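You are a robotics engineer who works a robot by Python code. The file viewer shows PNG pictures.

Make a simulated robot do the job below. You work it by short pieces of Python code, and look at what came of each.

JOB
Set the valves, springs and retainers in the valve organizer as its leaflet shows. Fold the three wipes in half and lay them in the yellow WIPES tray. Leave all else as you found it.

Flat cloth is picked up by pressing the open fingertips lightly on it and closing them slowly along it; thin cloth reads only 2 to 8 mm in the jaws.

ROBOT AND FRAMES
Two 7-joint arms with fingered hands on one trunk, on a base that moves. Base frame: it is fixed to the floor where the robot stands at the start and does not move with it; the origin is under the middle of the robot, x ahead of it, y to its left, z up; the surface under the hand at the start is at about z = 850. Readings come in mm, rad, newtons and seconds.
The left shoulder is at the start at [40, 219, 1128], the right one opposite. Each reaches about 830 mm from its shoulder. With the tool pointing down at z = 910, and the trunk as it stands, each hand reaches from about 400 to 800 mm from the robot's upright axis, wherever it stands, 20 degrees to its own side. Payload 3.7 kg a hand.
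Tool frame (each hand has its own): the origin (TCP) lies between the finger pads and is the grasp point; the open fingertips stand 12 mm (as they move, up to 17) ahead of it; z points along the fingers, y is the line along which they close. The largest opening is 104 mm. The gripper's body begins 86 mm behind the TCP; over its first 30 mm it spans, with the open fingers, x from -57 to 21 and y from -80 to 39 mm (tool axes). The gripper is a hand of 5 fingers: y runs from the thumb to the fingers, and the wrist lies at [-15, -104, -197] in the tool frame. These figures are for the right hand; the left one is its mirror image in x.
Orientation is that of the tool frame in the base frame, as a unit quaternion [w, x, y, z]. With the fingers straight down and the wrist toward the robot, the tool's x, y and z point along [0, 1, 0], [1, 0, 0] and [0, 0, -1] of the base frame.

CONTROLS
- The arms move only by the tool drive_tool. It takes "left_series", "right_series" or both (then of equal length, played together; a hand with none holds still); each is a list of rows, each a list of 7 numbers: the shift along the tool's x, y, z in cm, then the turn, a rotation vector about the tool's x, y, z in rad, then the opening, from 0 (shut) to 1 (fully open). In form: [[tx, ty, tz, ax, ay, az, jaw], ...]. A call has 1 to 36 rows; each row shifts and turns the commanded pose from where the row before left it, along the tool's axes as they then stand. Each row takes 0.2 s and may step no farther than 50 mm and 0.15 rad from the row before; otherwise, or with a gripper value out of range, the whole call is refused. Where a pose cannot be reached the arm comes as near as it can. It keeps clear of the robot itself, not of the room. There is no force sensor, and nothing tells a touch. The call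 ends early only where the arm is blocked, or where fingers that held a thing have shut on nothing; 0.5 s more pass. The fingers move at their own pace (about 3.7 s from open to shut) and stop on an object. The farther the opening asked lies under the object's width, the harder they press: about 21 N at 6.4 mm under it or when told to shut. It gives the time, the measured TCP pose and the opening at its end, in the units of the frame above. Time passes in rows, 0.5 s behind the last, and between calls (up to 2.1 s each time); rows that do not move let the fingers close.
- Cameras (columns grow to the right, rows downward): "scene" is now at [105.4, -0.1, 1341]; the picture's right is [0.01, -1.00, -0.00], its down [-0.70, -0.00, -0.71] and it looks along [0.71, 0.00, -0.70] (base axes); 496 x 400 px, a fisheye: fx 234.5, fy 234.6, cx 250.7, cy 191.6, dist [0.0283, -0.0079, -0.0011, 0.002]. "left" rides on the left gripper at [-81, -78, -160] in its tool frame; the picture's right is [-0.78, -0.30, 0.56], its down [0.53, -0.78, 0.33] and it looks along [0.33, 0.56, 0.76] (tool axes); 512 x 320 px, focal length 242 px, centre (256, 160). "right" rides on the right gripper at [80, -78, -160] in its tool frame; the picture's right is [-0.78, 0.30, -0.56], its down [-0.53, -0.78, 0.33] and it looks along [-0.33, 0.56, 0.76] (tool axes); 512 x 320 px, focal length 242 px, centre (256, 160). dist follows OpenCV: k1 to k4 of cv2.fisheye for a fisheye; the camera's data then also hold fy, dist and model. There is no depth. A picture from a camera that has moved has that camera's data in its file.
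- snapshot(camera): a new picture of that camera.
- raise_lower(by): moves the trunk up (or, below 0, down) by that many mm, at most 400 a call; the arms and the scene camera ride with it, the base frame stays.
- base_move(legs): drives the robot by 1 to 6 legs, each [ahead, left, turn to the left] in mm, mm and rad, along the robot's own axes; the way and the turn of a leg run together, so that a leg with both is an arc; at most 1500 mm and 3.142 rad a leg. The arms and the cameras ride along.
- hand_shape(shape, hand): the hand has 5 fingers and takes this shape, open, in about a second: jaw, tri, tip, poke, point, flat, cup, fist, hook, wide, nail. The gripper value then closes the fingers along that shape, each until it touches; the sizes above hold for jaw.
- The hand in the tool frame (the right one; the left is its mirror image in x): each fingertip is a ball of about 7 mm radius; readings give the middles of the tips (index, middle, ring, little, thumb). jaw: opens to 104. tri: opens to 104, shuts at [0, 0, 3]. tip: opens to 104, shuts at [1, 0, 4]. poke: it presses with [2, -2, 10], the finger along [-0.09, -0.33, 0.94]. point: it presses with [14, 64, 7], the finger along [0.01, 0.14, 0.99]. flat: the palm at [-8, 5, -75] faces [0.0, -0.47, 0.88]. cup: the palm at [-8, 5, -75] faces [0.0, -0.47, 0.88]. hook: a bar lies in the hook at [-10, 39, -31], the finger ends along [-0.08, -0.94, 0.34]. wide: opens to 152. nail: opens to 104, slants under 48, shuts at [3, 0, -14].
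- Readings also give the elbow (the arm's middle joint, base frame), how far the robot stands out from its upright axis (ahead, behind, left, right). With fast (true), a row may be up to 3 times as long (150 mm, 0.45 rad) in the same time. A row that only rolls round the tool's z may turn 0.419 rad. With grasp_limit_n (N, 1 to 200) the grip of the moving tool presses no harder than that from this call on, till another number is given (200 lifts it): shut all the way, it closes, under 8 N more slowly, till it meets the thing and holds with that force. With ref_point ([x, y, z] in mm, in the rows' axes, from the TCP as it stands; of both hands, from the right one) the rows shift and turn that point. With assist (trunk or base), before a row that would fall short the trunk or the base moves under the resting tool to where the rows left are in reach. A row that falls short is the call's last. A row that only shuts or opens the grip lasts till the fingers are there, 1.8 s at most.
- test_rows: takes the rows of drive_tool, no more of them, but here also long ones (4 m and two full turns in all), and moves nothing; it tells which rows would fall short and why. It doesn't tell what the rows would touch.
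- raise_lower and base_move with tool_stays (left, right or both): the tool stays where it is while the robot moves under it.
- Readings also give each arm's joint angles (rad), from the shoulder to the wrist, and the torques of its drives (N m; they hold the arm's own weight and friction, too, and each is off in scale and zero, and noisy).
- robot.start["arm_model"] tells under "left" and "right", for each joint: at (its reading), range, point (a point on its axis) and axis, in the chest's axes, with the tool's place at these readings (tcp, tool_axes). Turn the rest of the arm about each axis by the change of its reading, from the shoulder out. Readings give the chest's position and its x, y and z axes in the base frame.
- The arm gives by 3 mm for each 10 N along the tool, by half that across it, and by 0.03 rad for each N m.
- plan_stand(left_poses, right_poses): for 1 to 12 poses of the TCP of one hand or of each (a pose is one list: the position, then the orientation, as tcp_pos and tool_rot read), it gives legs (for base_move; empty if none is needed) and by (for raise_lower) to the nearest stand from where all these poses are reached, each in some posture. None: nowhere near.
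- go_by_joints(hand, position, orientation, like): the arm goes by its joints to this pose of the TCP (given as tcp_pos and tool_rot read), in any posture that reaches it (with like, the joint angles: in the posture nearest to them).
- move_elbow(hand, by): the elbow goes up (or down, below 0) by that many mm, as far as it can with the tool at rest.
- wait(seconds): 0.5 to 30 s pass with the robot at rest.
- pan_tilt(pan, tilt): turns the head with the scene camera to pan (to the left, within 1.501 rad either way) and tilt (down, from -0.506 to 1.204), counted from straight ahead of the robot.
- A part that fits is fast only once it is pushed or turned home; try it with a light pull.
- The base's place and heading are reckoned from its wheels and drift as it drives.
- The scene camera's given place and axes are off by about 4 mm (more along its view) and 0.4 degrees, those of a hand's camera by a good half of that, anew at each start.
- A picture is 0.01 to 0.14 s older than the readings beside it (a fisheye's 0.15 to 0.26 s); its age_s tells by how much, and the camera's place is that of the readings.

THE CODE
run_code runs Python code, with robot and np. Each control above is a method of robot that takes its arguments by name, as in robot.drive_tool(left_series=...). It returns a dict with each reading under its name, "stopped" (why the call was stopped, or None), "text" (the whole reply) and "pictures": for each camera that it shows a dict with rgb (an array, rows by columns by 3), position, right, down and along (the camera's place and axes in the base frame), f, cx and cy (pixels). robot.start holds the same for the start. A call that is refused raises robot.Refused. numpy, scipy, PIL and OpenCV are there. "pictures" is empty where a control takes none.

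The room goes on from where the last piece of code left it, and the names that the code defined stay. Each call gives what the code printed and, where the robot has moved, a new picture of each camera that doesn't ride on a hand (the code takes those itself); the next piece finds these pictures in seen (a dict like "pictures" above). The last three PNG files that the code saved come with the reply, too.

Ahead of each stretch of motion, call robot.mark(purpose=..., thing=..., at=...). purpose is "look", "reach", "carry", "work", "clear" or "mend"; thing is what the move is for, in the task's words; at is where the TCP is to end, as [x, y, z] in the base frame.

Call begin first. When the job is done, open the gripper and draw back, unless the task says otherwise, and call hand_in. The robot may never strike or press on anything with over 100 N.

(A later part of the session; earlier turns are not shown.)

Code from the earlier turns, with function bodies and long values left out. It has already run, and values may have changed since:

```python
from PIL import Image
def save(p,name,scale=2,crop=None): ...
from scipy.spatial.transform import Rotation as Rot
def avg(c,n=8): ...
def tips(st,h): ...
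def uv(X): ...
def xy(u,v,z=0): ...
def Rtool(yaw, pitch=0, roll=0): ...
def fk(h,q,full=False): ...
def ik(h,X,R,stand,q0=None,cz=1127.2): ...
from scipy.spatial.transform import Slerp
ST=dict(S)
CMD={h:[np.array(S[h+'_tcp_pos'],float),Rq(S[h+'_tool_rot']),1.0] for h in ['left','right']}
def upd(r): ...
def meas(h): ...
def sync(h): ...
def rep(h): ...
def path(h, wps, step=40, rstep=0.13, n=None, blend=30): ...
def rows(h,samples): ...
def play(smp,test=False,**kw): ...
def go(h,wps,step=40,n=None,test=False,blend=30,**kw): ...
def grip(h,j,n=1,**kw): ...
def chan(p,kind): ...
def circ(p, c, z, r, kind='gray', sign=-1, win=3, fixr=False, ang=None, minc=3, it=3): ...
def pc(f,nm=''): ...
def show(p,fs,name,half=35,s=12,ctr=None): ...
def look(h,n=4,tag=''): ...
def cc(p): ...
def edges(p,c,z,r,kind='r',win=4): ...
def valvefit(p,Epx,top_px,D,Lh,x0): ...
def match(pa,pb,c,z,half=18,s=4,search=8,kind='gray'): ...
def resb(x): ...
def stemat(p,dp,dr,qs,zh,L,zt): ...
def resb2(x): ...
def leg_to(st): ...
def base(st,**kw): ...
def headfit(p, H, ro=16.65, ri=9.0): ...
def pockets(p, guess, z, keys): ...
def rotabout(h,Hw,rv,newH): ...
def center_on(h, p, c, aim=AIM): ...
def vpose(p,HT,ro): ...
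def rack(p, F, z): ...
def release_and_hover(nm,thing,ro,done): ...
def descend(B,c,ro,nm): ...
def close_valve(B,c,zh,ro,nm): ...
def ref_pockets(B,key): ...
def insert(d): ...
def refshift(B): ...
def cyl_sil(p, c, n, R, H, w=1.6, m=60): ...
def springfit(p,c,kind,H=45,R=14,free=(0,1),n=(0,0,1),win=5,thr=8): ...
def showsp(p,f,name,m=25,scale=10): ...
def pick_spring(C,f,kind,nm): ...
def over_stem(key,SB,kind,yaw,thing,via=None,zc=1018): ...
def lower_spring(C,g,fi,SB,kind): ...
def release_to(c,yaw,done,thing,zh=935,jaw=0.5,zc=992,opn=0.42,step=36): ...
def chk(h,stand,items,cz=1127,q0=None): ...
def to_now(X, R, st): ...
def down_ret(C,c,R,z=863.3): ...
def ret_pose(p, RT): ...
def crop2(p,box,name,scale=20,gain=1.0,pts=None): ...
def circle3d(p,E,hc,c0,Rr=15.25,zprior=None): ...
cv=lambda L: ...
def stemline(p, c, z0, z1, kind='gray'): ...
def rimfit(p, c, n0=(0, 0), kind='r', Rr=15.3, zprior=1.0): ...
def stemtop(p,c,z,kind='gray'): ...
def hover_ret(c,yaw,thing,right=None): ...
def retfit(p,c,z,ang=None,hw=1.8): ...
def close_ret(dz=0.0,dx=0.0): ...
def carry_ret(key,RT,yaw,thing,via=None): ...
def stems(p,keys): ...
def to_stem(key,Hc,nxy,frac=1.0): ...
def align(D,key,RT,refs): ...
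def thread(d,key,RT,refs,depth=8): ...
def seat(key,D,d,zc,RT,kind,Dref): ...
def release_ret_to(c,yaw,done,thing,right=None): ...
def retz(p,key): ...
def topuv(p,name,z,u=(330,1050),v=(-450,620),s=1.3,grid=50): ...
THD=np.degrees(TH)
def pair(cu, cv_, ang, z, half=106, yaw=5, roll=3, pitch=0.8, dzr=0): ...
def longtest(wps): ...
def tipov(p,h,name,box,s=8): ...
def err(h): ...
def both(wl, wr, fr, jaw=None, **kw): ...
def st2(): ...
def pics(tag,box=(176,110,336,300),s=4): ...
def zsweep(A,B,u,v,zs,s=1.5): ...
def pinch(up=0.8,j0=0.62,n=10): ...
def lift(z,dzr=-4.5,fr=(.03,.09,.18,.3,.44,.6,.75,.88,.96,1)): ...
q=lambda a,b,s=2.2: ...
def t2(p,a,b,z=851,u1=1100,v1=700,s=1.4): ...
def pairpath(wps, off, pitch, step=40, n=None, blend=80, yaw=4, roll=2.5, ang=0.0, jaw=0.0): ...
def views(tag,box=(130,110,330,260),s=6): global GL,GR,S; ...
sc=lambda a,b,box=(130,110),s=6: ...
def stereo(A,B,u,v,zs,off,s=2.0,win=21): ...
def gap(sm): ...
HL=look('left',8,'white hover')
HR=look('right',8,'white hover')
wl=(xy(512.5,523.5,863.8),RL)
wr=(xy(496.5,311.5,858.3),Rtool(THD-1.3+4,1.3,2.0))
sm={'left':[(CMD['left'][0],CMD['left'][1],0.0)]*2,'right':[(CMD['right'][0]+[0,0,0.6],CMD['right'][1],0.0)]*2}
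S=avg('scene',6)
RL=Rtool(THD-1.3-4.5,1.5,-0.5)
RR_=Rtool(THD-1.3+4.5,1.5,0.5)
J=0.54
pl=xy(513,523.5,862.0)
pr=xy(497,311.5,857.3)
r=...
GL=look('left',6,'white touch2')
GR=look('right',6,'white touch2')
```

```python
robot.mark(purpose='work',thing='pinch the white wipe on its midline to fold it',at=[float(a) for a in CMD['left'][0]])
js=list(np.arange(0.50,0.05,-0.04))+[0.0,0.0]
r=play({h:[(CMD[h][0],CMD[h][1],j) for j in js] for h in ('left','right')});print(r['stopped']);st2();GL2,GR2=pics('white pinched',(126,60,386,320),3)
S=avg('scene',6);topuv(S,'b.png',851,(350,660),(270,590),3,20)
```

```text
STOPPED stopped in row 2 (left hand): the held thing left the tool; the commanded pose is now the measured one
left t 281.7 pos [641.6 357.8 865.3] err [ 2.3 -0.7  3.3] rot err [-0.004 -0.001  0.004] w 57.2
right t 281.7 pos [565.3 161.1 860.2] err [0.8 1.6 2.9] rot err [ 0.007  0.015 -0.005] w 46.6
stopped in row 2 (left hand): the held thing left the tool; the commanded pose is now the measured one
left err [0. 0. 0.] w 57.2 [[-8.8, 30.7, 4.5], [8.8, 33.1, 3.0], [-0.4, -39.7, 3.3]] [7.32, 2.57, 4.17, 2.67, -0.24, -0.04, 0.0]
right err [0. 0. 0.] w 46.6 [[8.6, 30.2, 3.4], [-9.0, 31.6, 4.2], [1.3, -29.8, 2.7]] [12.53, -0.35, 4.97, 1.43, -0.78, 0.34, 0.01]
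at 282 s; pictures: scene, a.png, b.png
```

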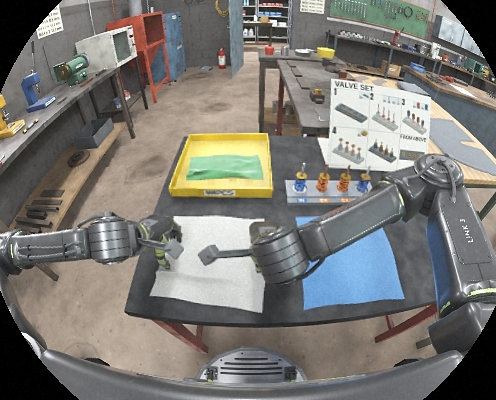

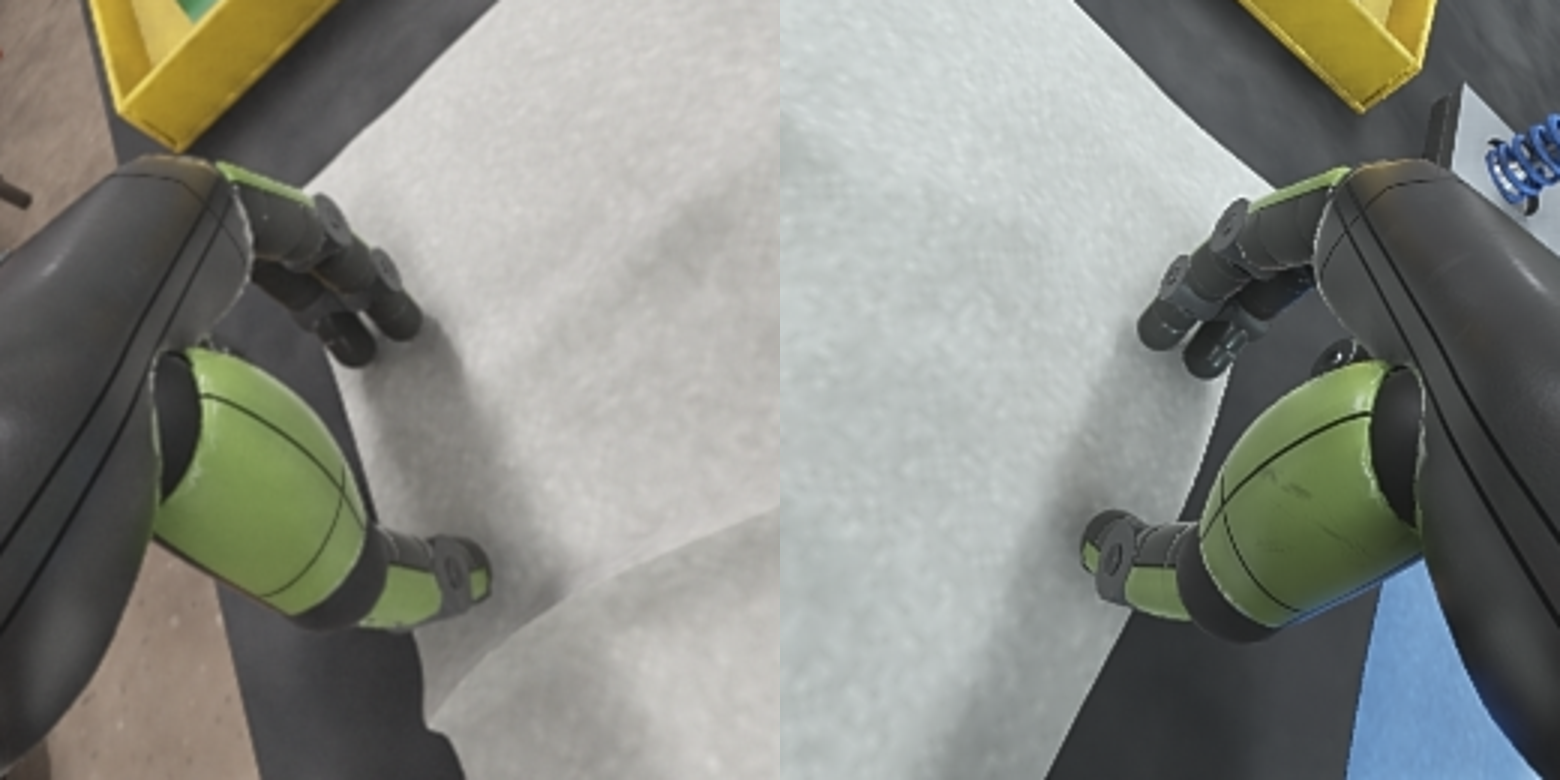

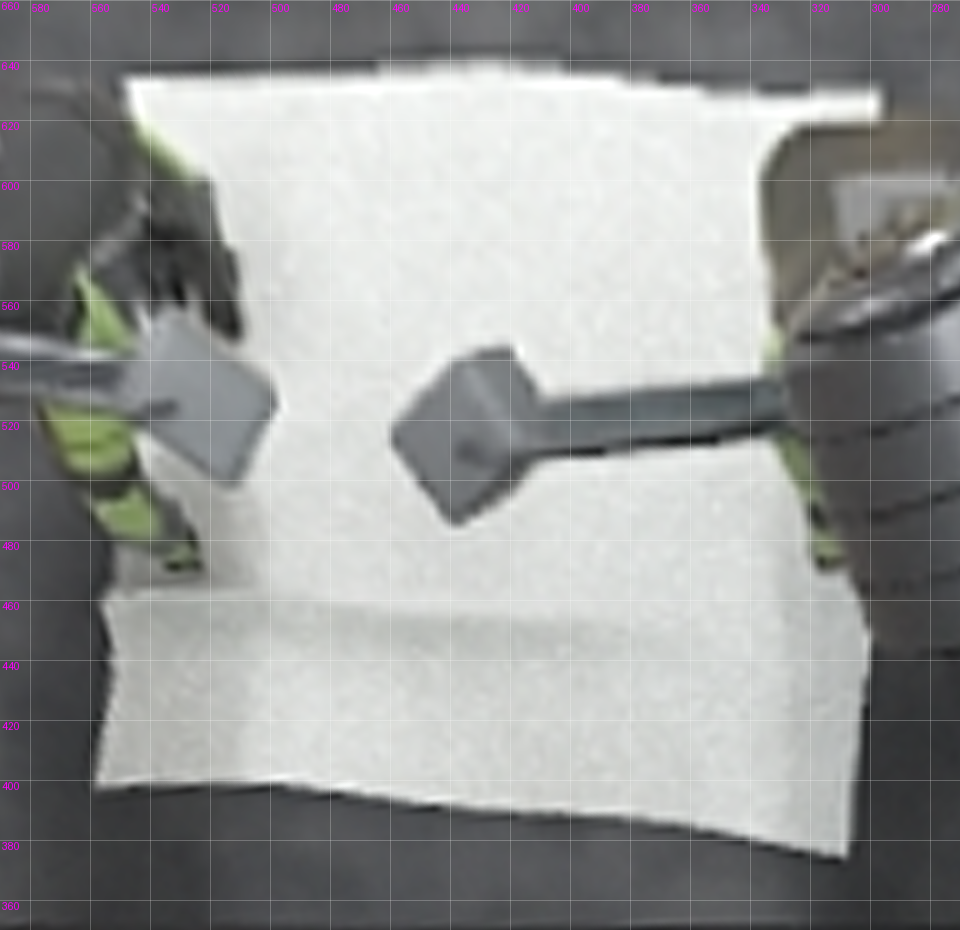

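```python
robot.mark(purpose='mend',thing='pinch the white wipe on its midline',at=[float(a) for a in xy(514,523.5,862)])
print(uv(CMD['left'][0]),uv(CMD['right'][0]))
J=0.57;pl=xy(514.5,523,861.7);pr=xy(499,312,856.8)
r=play({'left':[(pl+[0,0,8],RL,J),(pl+[0,0,8],RL,J),(pl+[0,0,3],RL,J),(pl,RL,J)],
        'right':[(pr+[0,0,8],RR_,0.47),(pr+[0,0,8],RR_,J),(pr+[0,0,3],RR_,J),(pr,RR_,J)]});print(r['stopped']);st2()
r=play({h:[(CMD[h][0],CMD[h][1],0.0)]*2 for h in ('left','right')});print(r['stopped']);st2();GL2,GR2=pics('white pinched',(126,60,386,320),3)
S=avg('scene',6);topuv(S,'b.png',851,(350,660),(270,590),3,20)
```

```text
[515.3885 523.4941] [497.3625 313.2855]
left t 283.8 pos [639.4 356.9 864.8] err [-1.2 -0.7  3.1] rot err [-0.002  0.     0.002] w 59.6
right t 283.8 pos [566.3 158.8 860.5] err [-0.2 -0.6  3.7] rot err [ 0.003 -0.002  0.003] w 58.2
None
left err [-1.2 -0.7  3.1] w 59.6 [[-8.6, 37.2, 4.3], [8.1, 37.3, 4.7], [1.0, -38.2, 3.0]] [5.82, 1.96, 2.46, 0.53, 0.28, -0.09, -0.05]
right err [-0.2 -0.6  3.7] w 58.2 [[9.3, 36.5, 3.7], [-9.2, 36.5, 3.5], [-0.4, -36.9, 3.1]] [10.21, 0.47, 3.39, 0.93, -0.02, 0.09, -0.11]
left t 286.9 pos [639.4 357.  864.5] err [-1.2 -0.6  2.8] rot err [-0.005 -0.006  0.002] w 3.4
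right t 286.9 pos [564.8 159.2 858.9] err [-1.7 -0.2  2.1] rot err [ 0.001 -0.003  0.006] w 0.0
None
left err [-1.2 -0.6  2.8] w 3.4 [[-8.4, -2.2, 2.2], [9.4, -5.7, 0.4], [-2.6, -15.7, 1.4]] [6.05, 2.96, 2.86, 0.75, 0.15, -0.07, -0.07]
right err [-1.7 -0.2  2.1] w 0.0 [[7.2, -4.7, 0.5], [-9.4, -6.9, 0.8], [-0.5, -11.9, 1.4]] [11.21, 0.79, 4.31, 0.02, -0.79, 0.42, 0.01]
at 288 s; pictures: scene, a.png, b.png
```

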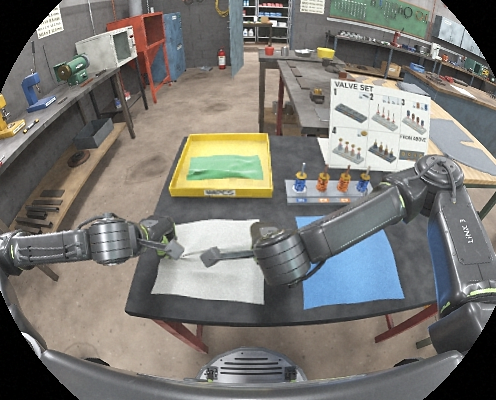

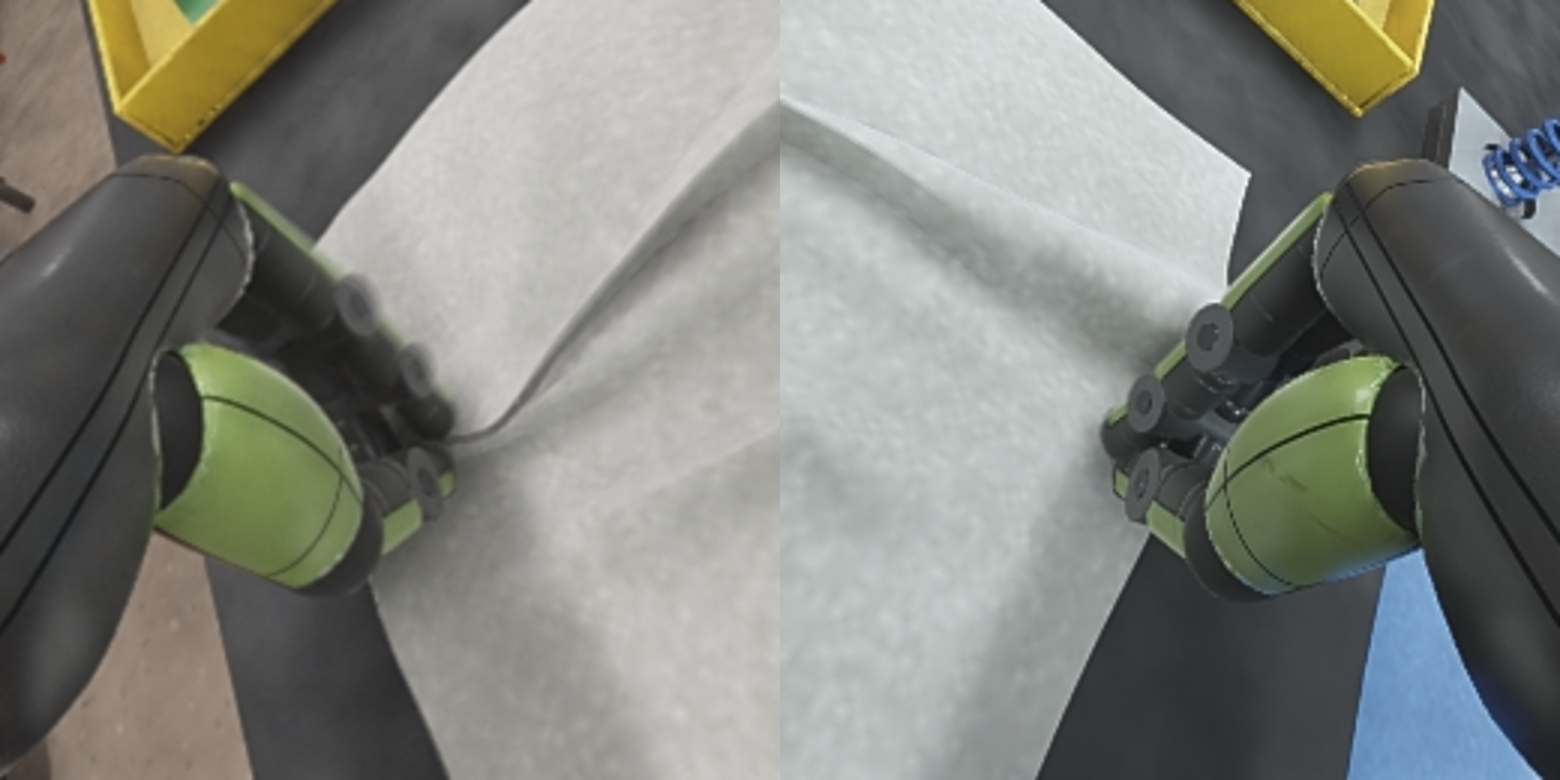

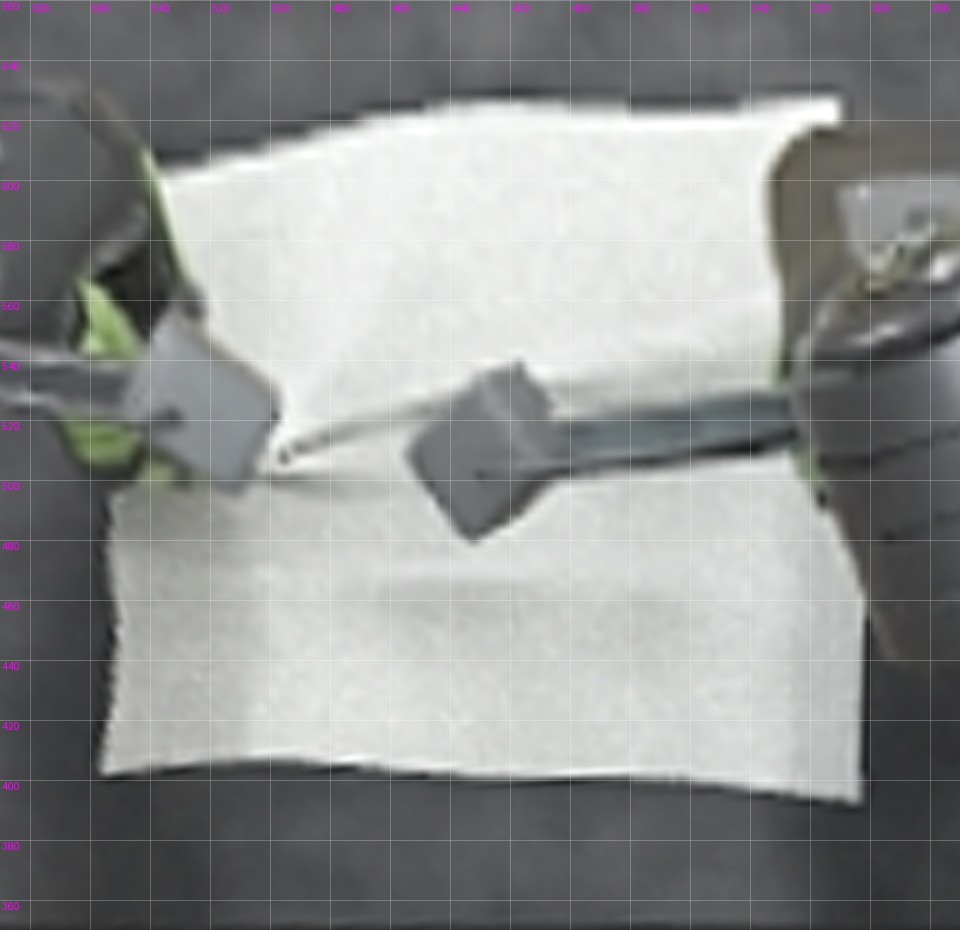

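```python
GR=look('right',10,'white R miss');GL=look('left',10,'white R miss')
def enh(im,lo=150,hi=240): return Image.fromarray(np.clip((np.array(im).astype(float)-lo)*255/(hi-lo),0,255).astype(np.uint8))
topuv(GR,'a.png',849,(370,660),(270,590),3.5,20);topuv(GL,'b.png',854,(370,660),(270,590),3.5,20);save(GR,'c.png',2.2)
print(ST['left_width'],ST['right_width'],[uv(x).round(1) for x in np.array(tips(ST,'right'))[[0,1,4]]],[uv(x).round(1) for x in np.array(tips(ST,'left'))[[0,1,4]]])
```

```text
3.4 0.0 [array([492.3, 318.2]), array([491.1, 301.5]), array([485.6, 310.1])] [array([510.5, 513.9]), array([508.8, 532. ]), array([497.7, 521.1])]
at 288 s; pictures: a.png, b.png, c.png
```

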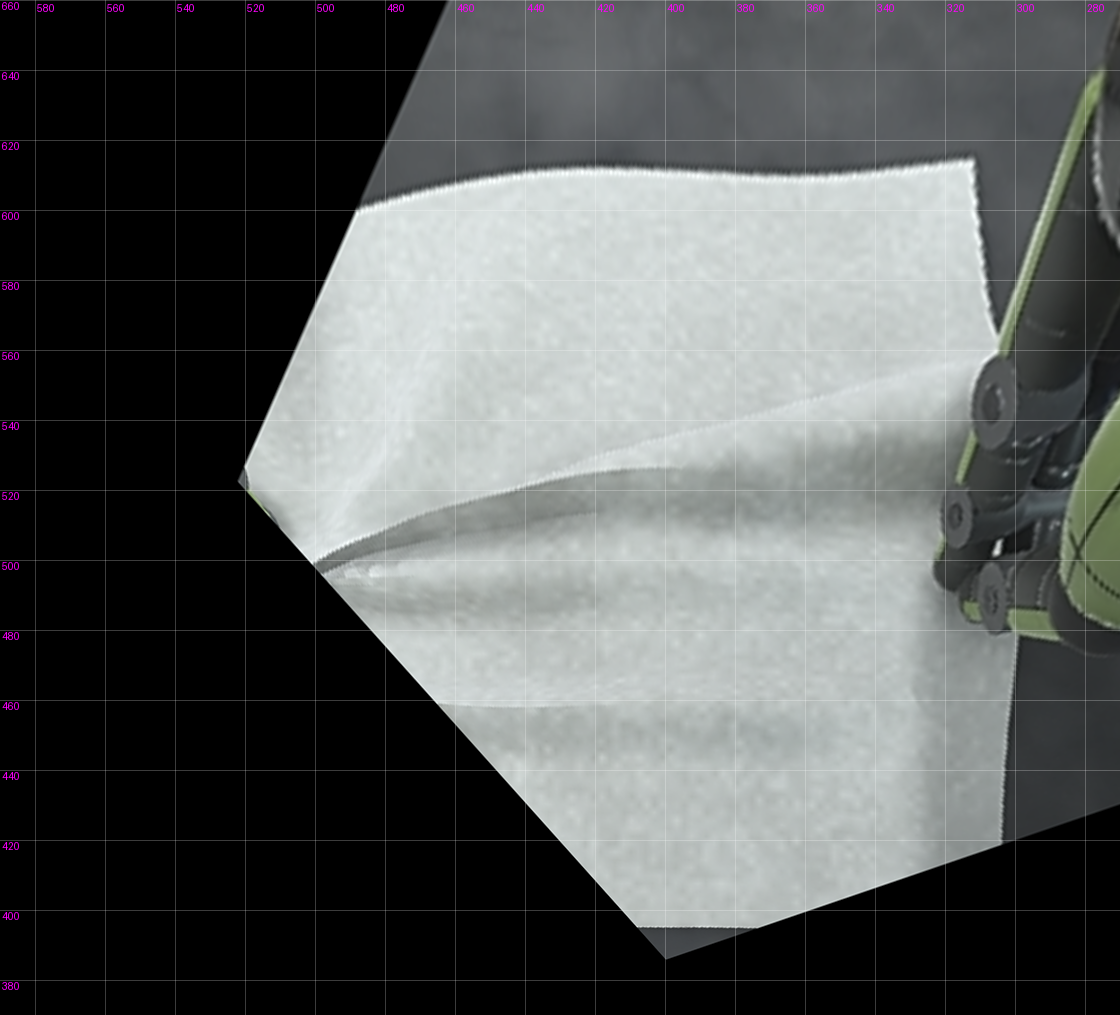

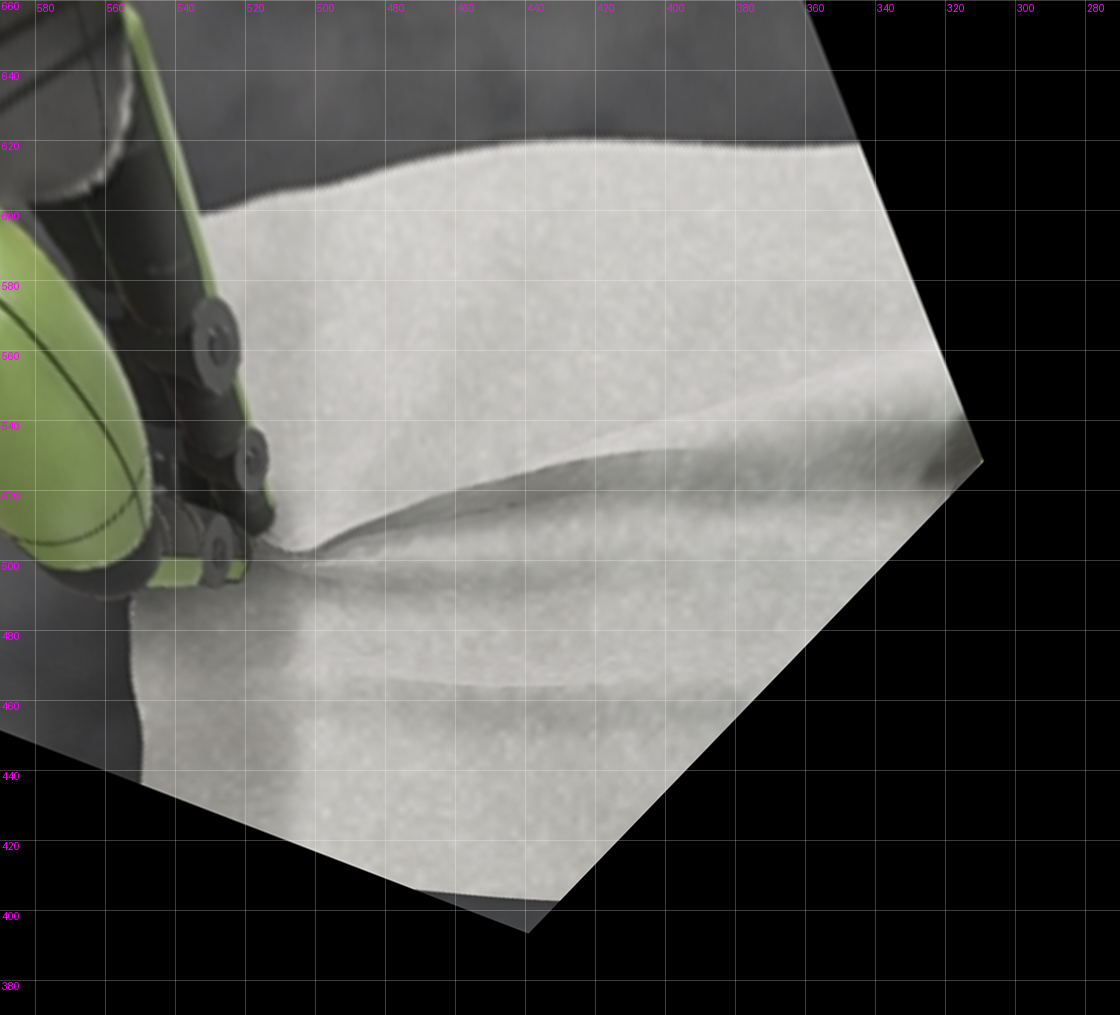

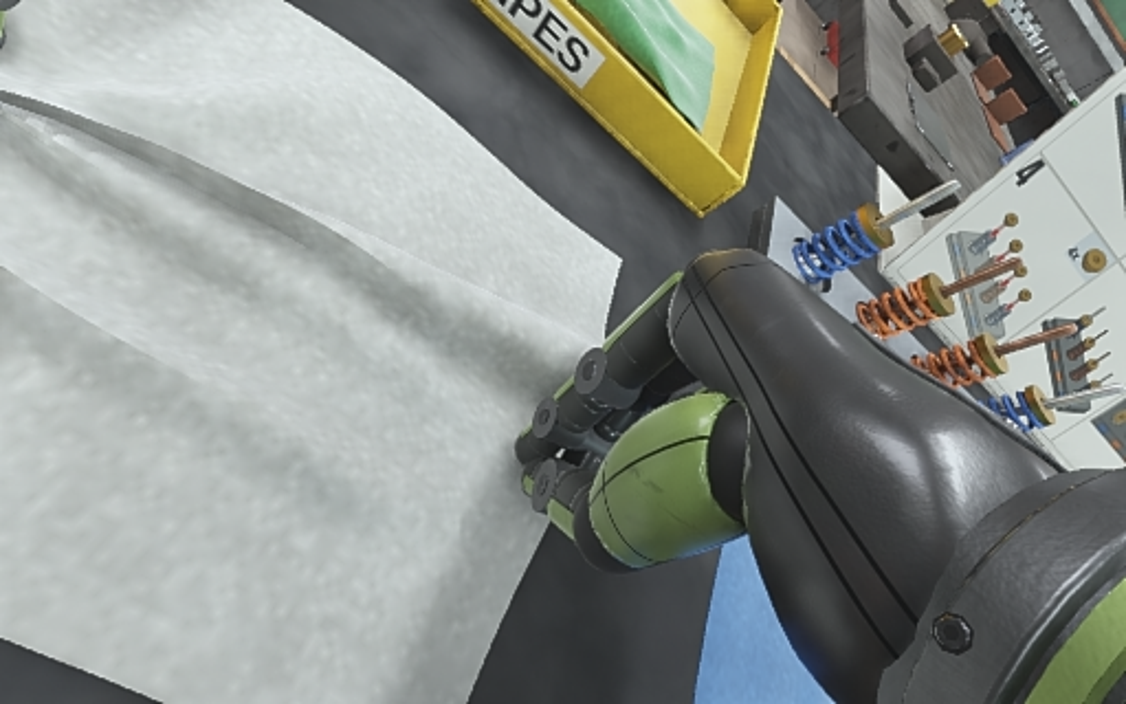

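```python
RR2=Rtool(THD+6.5,0.2,1.0);pr=xy(514,320,856.8);p0=CMD['right'][0];J=0.57
robot.mark(purpose='mend',thing='right pinch on the white wipe',at=[float(a) for a in pr])
sl=Slerp([0,1],Rot.from_matrix([CMD['right'][1],RR2]))
sm=[(p0+[0,0,12],CMD['right'][1],0.0),(p0+[0,0,28],sl(.3).as_matrix(),0.15),(pr*.5+p0*.5+[0,0,36],sl(.7).as_matrix(),0.35),(pr+[0,0,36],RR2,J),(pr+[0,0,36],RR2,J)]
print(gap({'left':[CMD['left']]*2,'right':[sm[-1],(pr,RR2)]}))
r=play({'right':sm});st2()
GR=look('right',8,'white R hover2');topuv(GR,'c.png',849,(370,660),(270,590),3.5,20)
r=play({'right':[(pr+[0,0,a],RR2,J) for a in (24,12,4,0)]});st2()
GR=look('right',8,'white R touch2');topuv(GR,'a.png',849,(370,660),(270,590),3.5,20);save(GR,'b.png',2.2)
```

```text
[8, -1]
right t 289.8 pos [582.5 162.  892.7] err [-0.7 -0.9 -0.1] rot err [-0.003 -0.006  0.002] w 60.4
left err [-1.2 -0.1  3.2] w 0.0 [[-6.5, -2.9, 2.1], [8.7, -5.7, 1.2], [-2.0, -14.4, 1.6]] [5.82, 1.68, 2.24, 0.25, 0.06, 0.21, 0.09]
right err [-0.7 -0.9 -0.1] w 60.4 [[9.4, 36.8, 3.6], [-7.9, 36.0, 4.0], [0.1, -38.0, 2.7]] [12.2, 0.19, 5.36, 0.3, -0.83, 0.07, -0.05]
right t 290.9 pos [583.4 161.9 860.2] err [ 0.2 -1.   3.4] rot err [-0.002 -0.005  0.002] w 60.8
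left err [-1.2  0.   3.3] w 0.0 [[-6.5, -2.9, 2.1], [8.7, -5.7, 1.2], [-2.0, -14.4, 1.6]] [5.28, 1.28, 2.78, 0.38, 0.03, 0.24, 0.11]
right err [ 0.2 -1.   3.4] w 60.8 [[9.4, 36.8, 3.6], [-7.9, 36.0, 4.0], [-1.2, -37.9, 3.3]] [10.29, 0.7, 3.66, 1.0, -0.11, -0.01, -0.06]
at 291 s; pictures: scene, c.png, a.png, b.png
```

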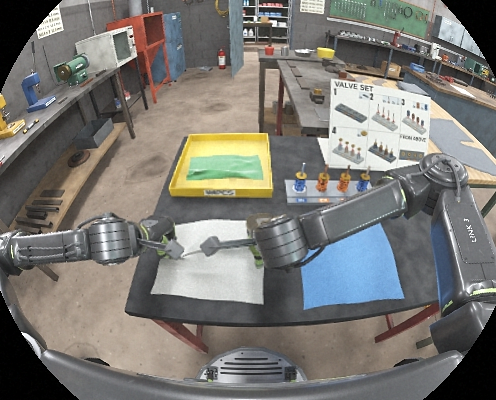

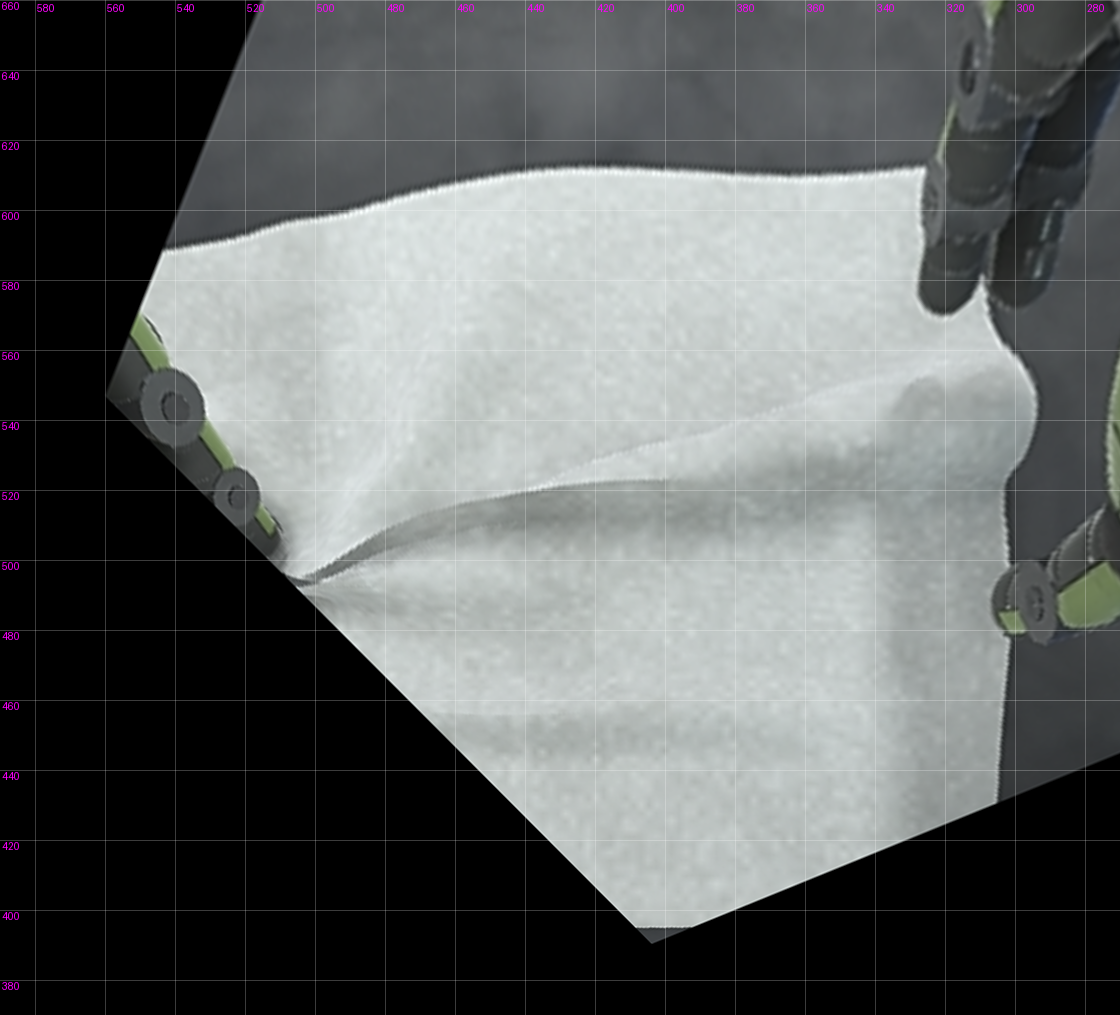

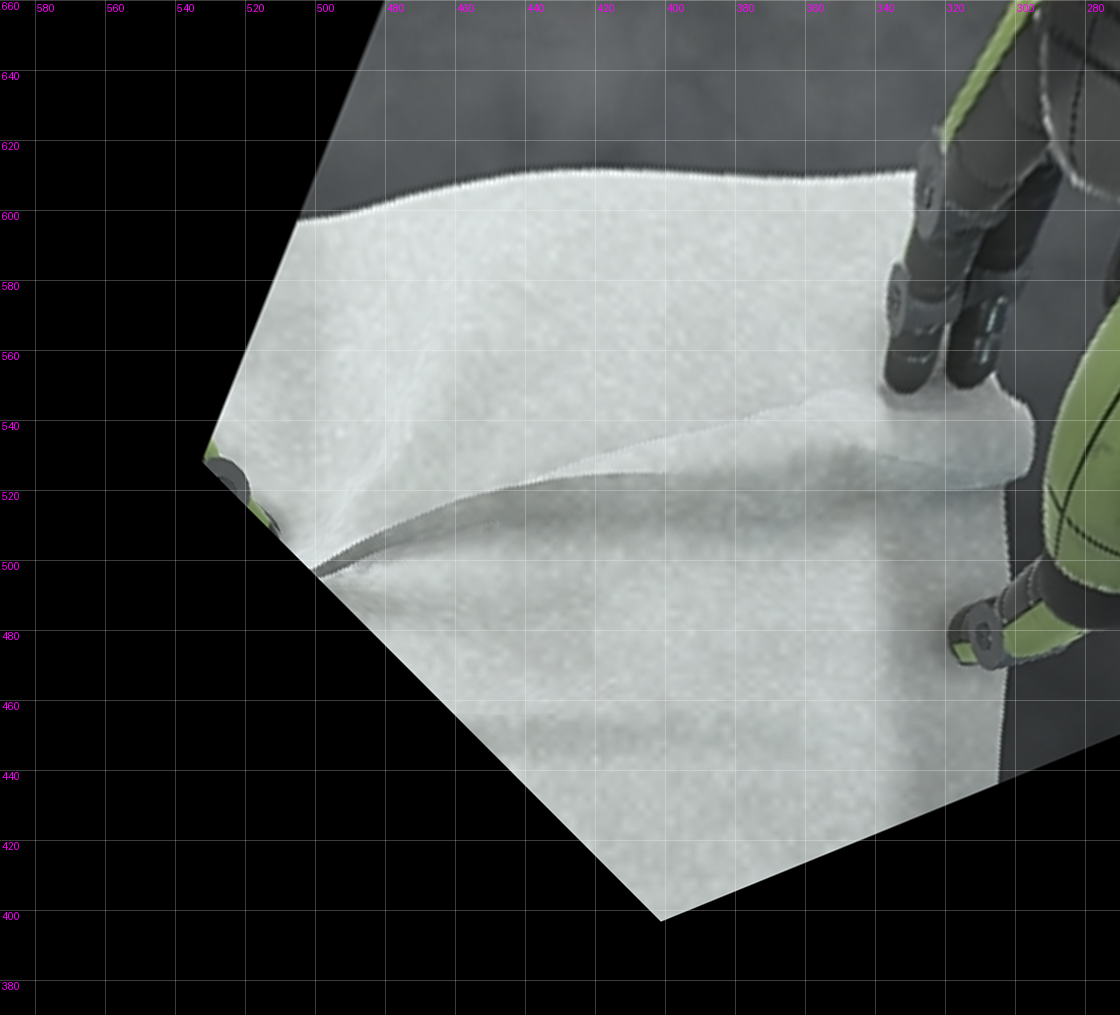

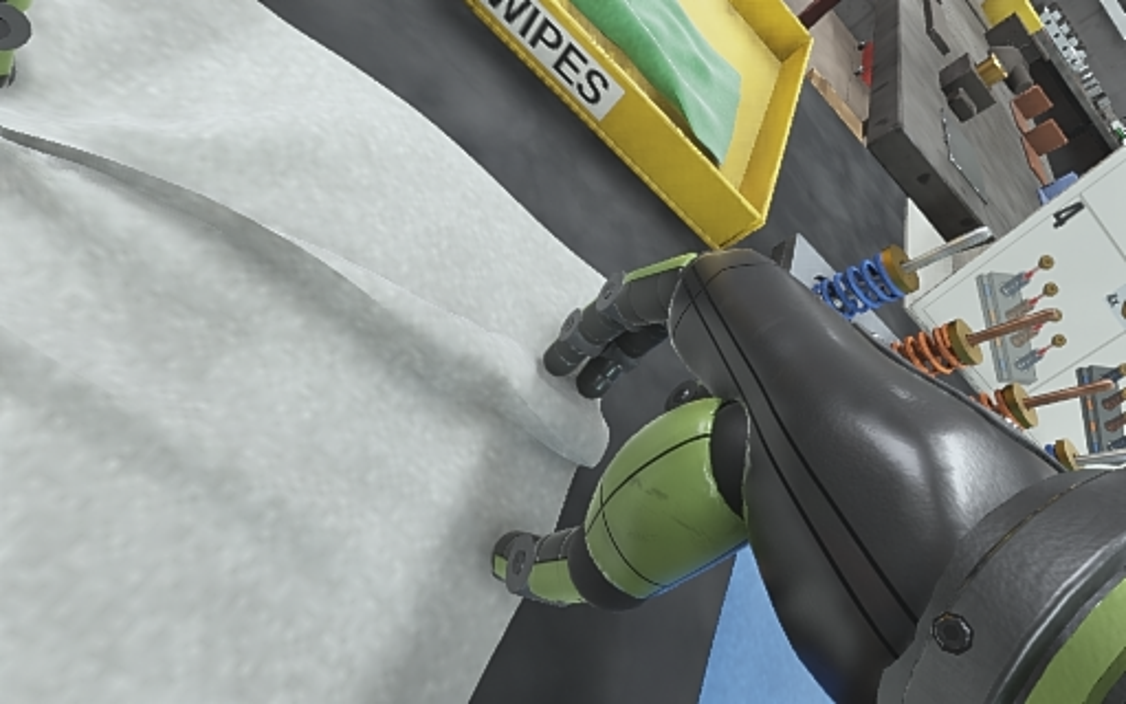

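```python
robot.mark(purpose='work',thing='pinch the white wipe on its midline to fold it',at=[float(a) for a in CMD['right'][0]])
r=play({'right':[(CMD['right'][0],CMD['right'][1],0.0)]*2});print(r['stopped']);st2();GL2,GR2=pics('white pinched',(126,60,386,320),3)
S=avg('scene',6);topuv(S,'b.png',851,(350,660),(270,590),3,20);topuv(GR2,'c.png',849,(370,660),(270,590),3.5,20)
print([uv(x).round(1) for x in np.array(tips(ST,'right'))[[0,1,4]]])
```

```text
right t 294.0 pos [583.5 161.3 859.6] err [ 0.3 -1.6  2.8] rot err [-0.001 -0.009  0.002] w 5.4
None
left err [-1.3 -0.1  3.3] w 0.0 [[-6.5, -2.9, 2.1], [8.7, -5.7, 1.2], [-2.0, -14.4, 1.6]] [4.89, 1.75, 2.48, 0.57, 0.07, 0.31, 0.15]
right err [ 0.3 -1.6  2.8] w 5.4 [[9.2, -2.7, 1.8], [-9.4, 1.9, -0.7], [-0.8, -13.1, 0.4]] [10.8, -0.27, 3.6, 1.53, -0.04, -0.21, -0.02]
[array([511. , 327.4]), array([517.7, 309.5]), array([501.9, 316.3])]
at 294 s; pictures: scene, a.png, b.png, c.png
```

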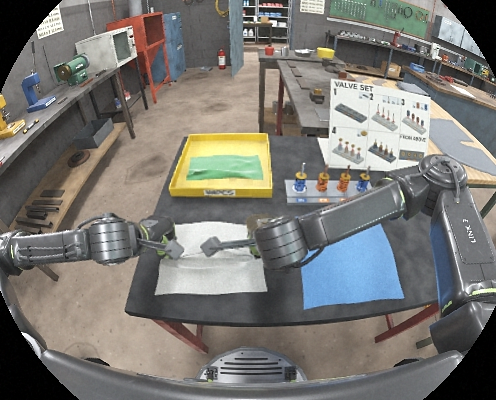

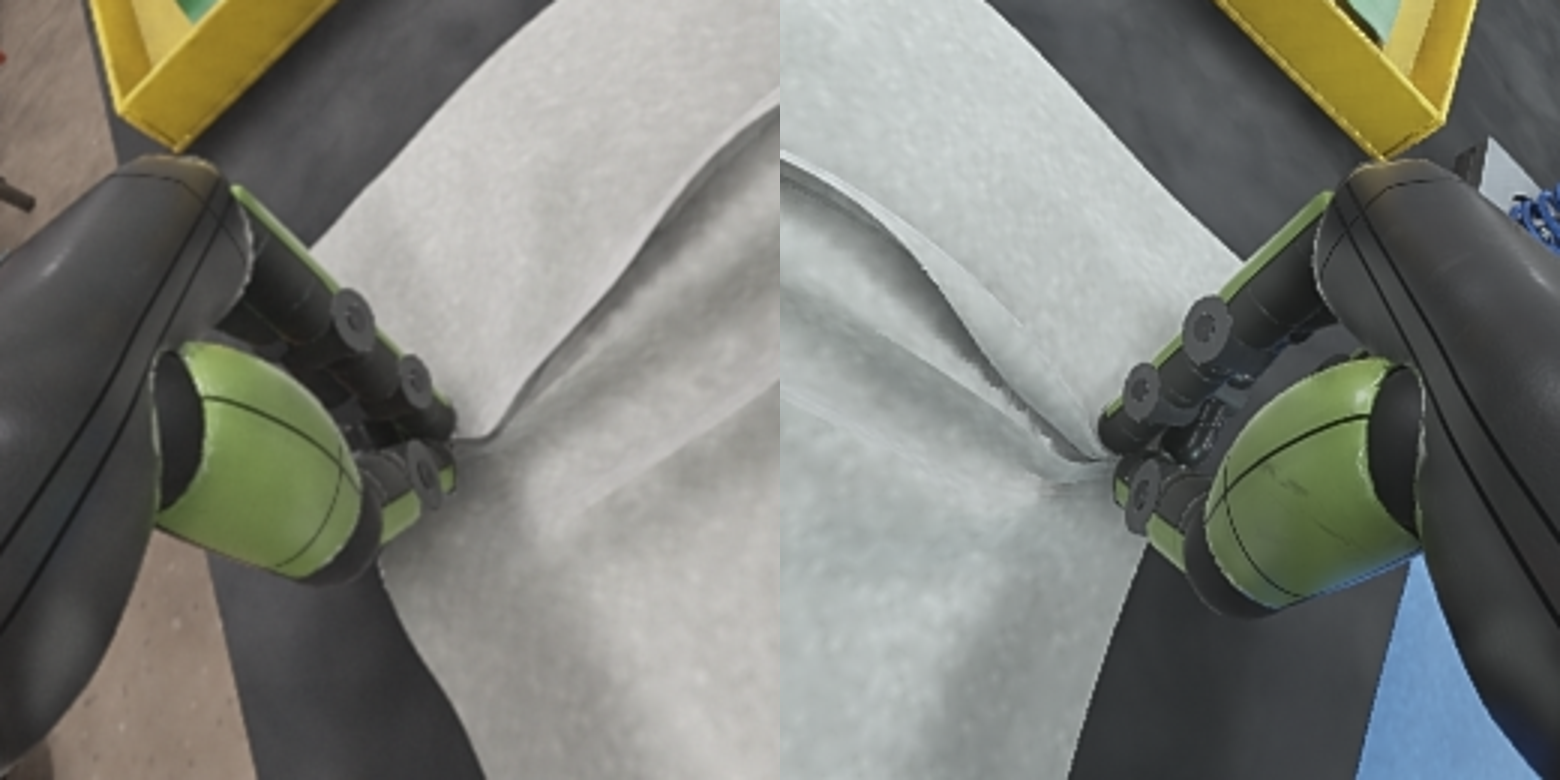

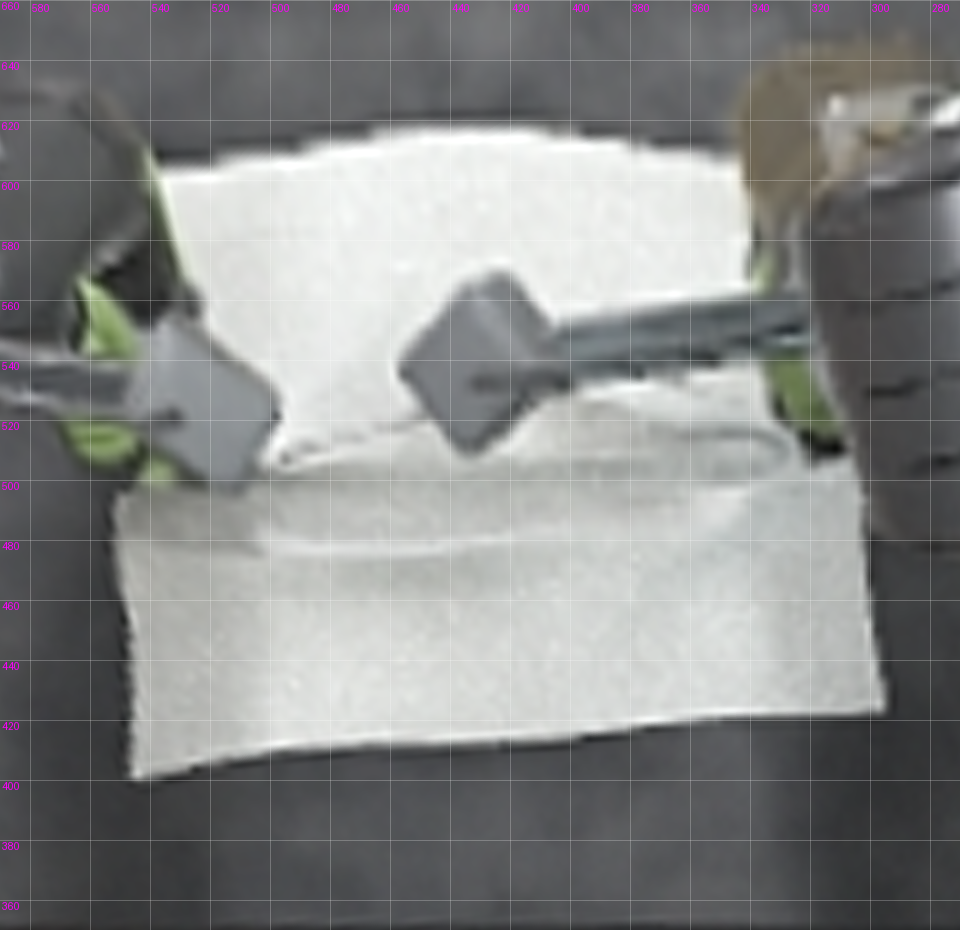

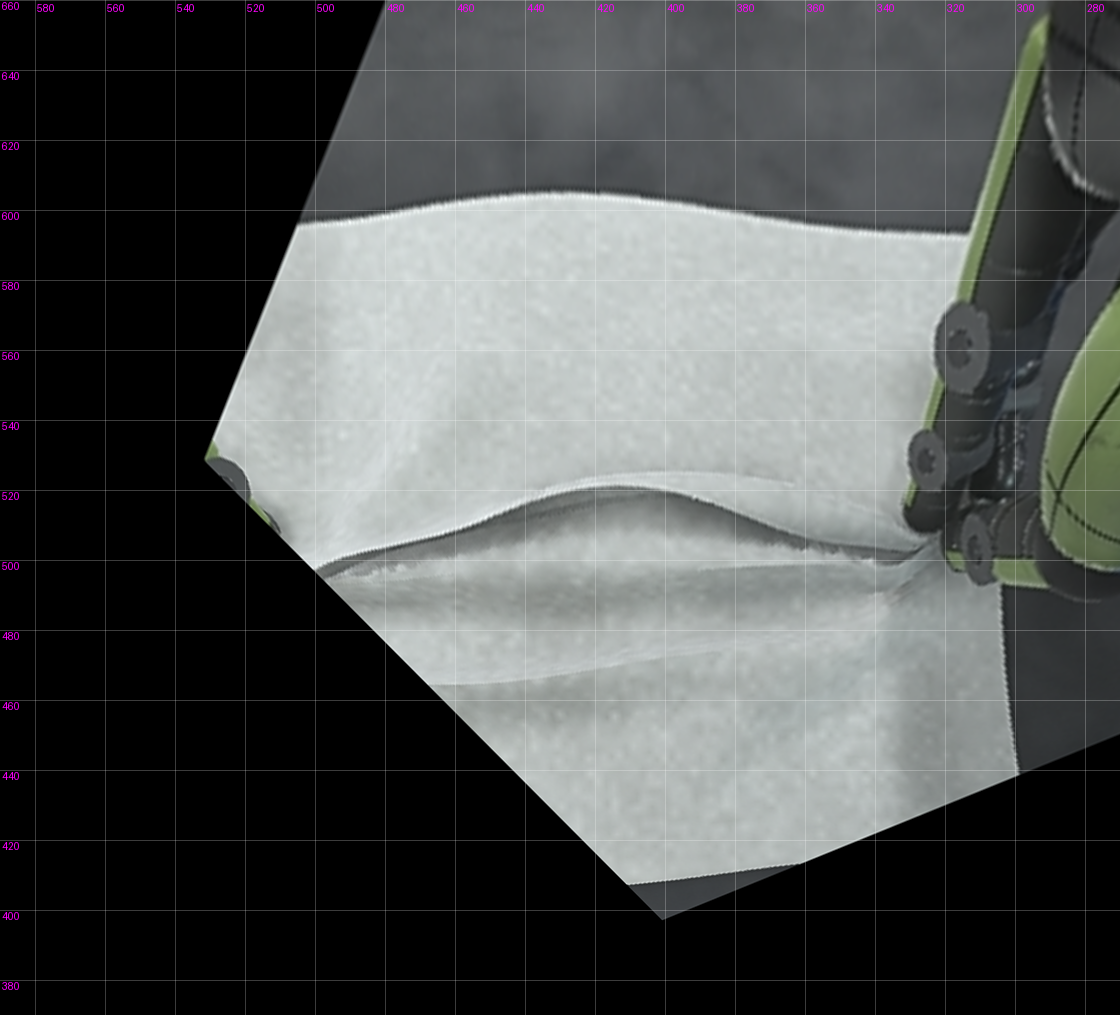

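```python
robot.mark(purpose='work',thing='lift the white wipe by its midline so that it folds',at=[float(a) for a in xy(540,523,1025)])
r=lift(915,dzr=-4.5,fr=(.12,.35,.65,.88,1));print(r['stopped']);st2();GL2,GR2=pics('white lift',(126,60,386,320),3)
```

```text
left t 295.5 pos [639.1 357.6 914.2] err [-1.5  0.  -0.8] rot err [ 0.004 -0.005 -0.006] w 0.0
right t 295.5 pos [582.7 161.1 910.4] err [-0.5 -1.8 -0.1] rot err [-0.005 -0.007  0.002] w 0.8
None
left err [-1.5  0.  -0.8] w 0.0 [[-7.6, -2.2, 2.8], [10.0, -8.9, 0.7], [-0.5, -7.3, -0.2]] [8.67, 1.25, 5.34, -0.01, -0.57, 0.24, 0.04]
right err [-0.5 -1.8 -0.1] w 0.8 [[8.6, -2.4, 2.0], [-7.9, -0.2, 0.6], [0.1, -11.2, 1.4]] [12.43, 0.34, 5.74, 0.34, -0.66, 0.11, -0.05]
at 296 s; pictures: scene, a.png
```

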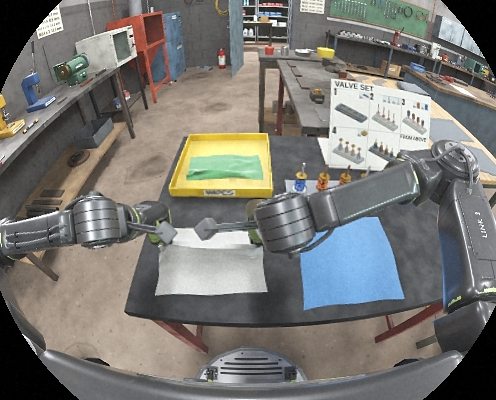

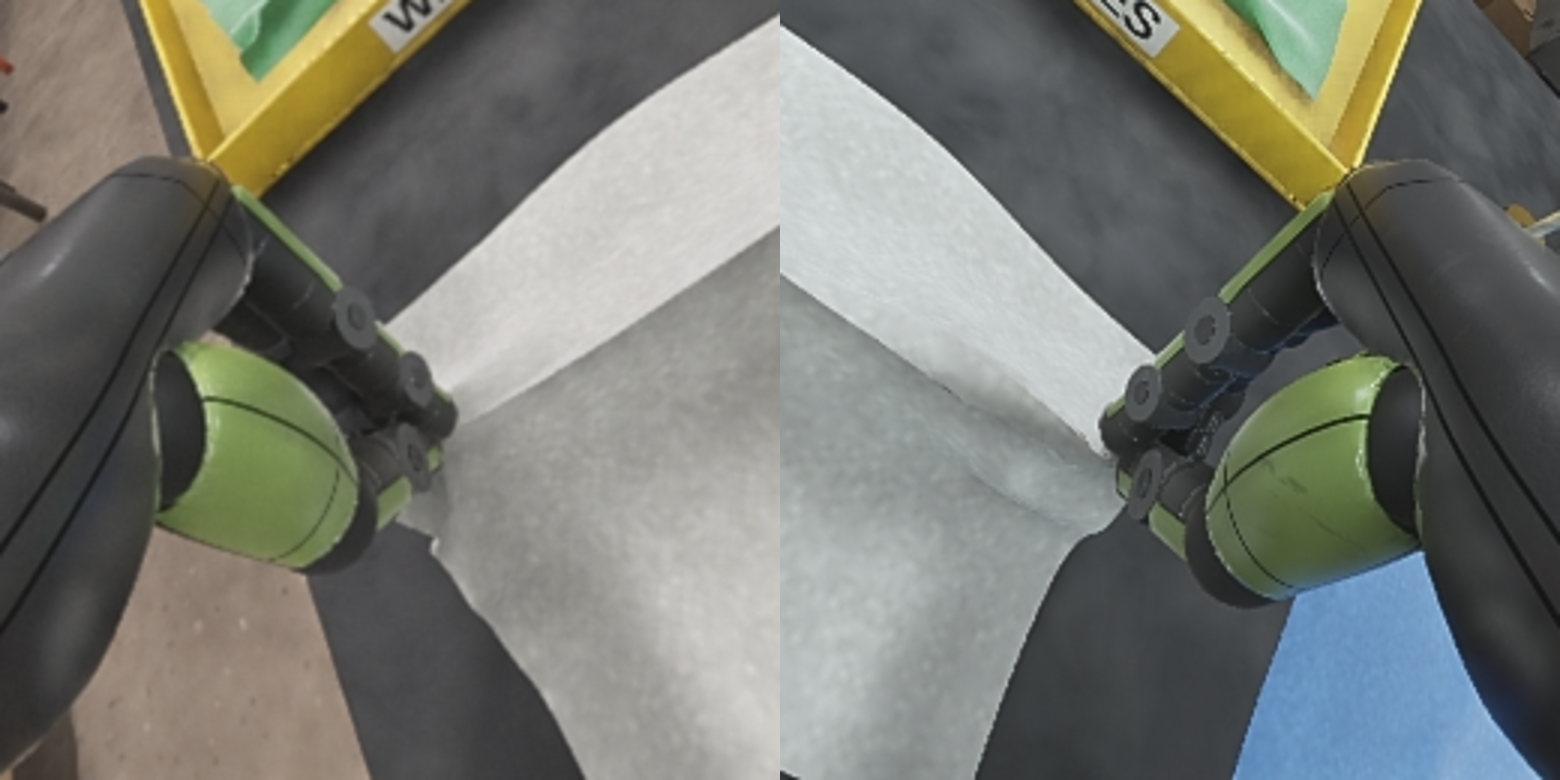

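```python
S=avg('scene',8);topuv(S,'a.png',851,(350,660),(270,590),3,20);GL=look('left',8,'white lift');GR=look('right',8,'white lift')
topuv(GL,'b.png',854,(350,660),(270,590),3,20);topuv(GR,'c.png',849,(350,660),(270,590),3,20)
```

```text
at 296 s; pictures: a.png, b.png, c.png
```

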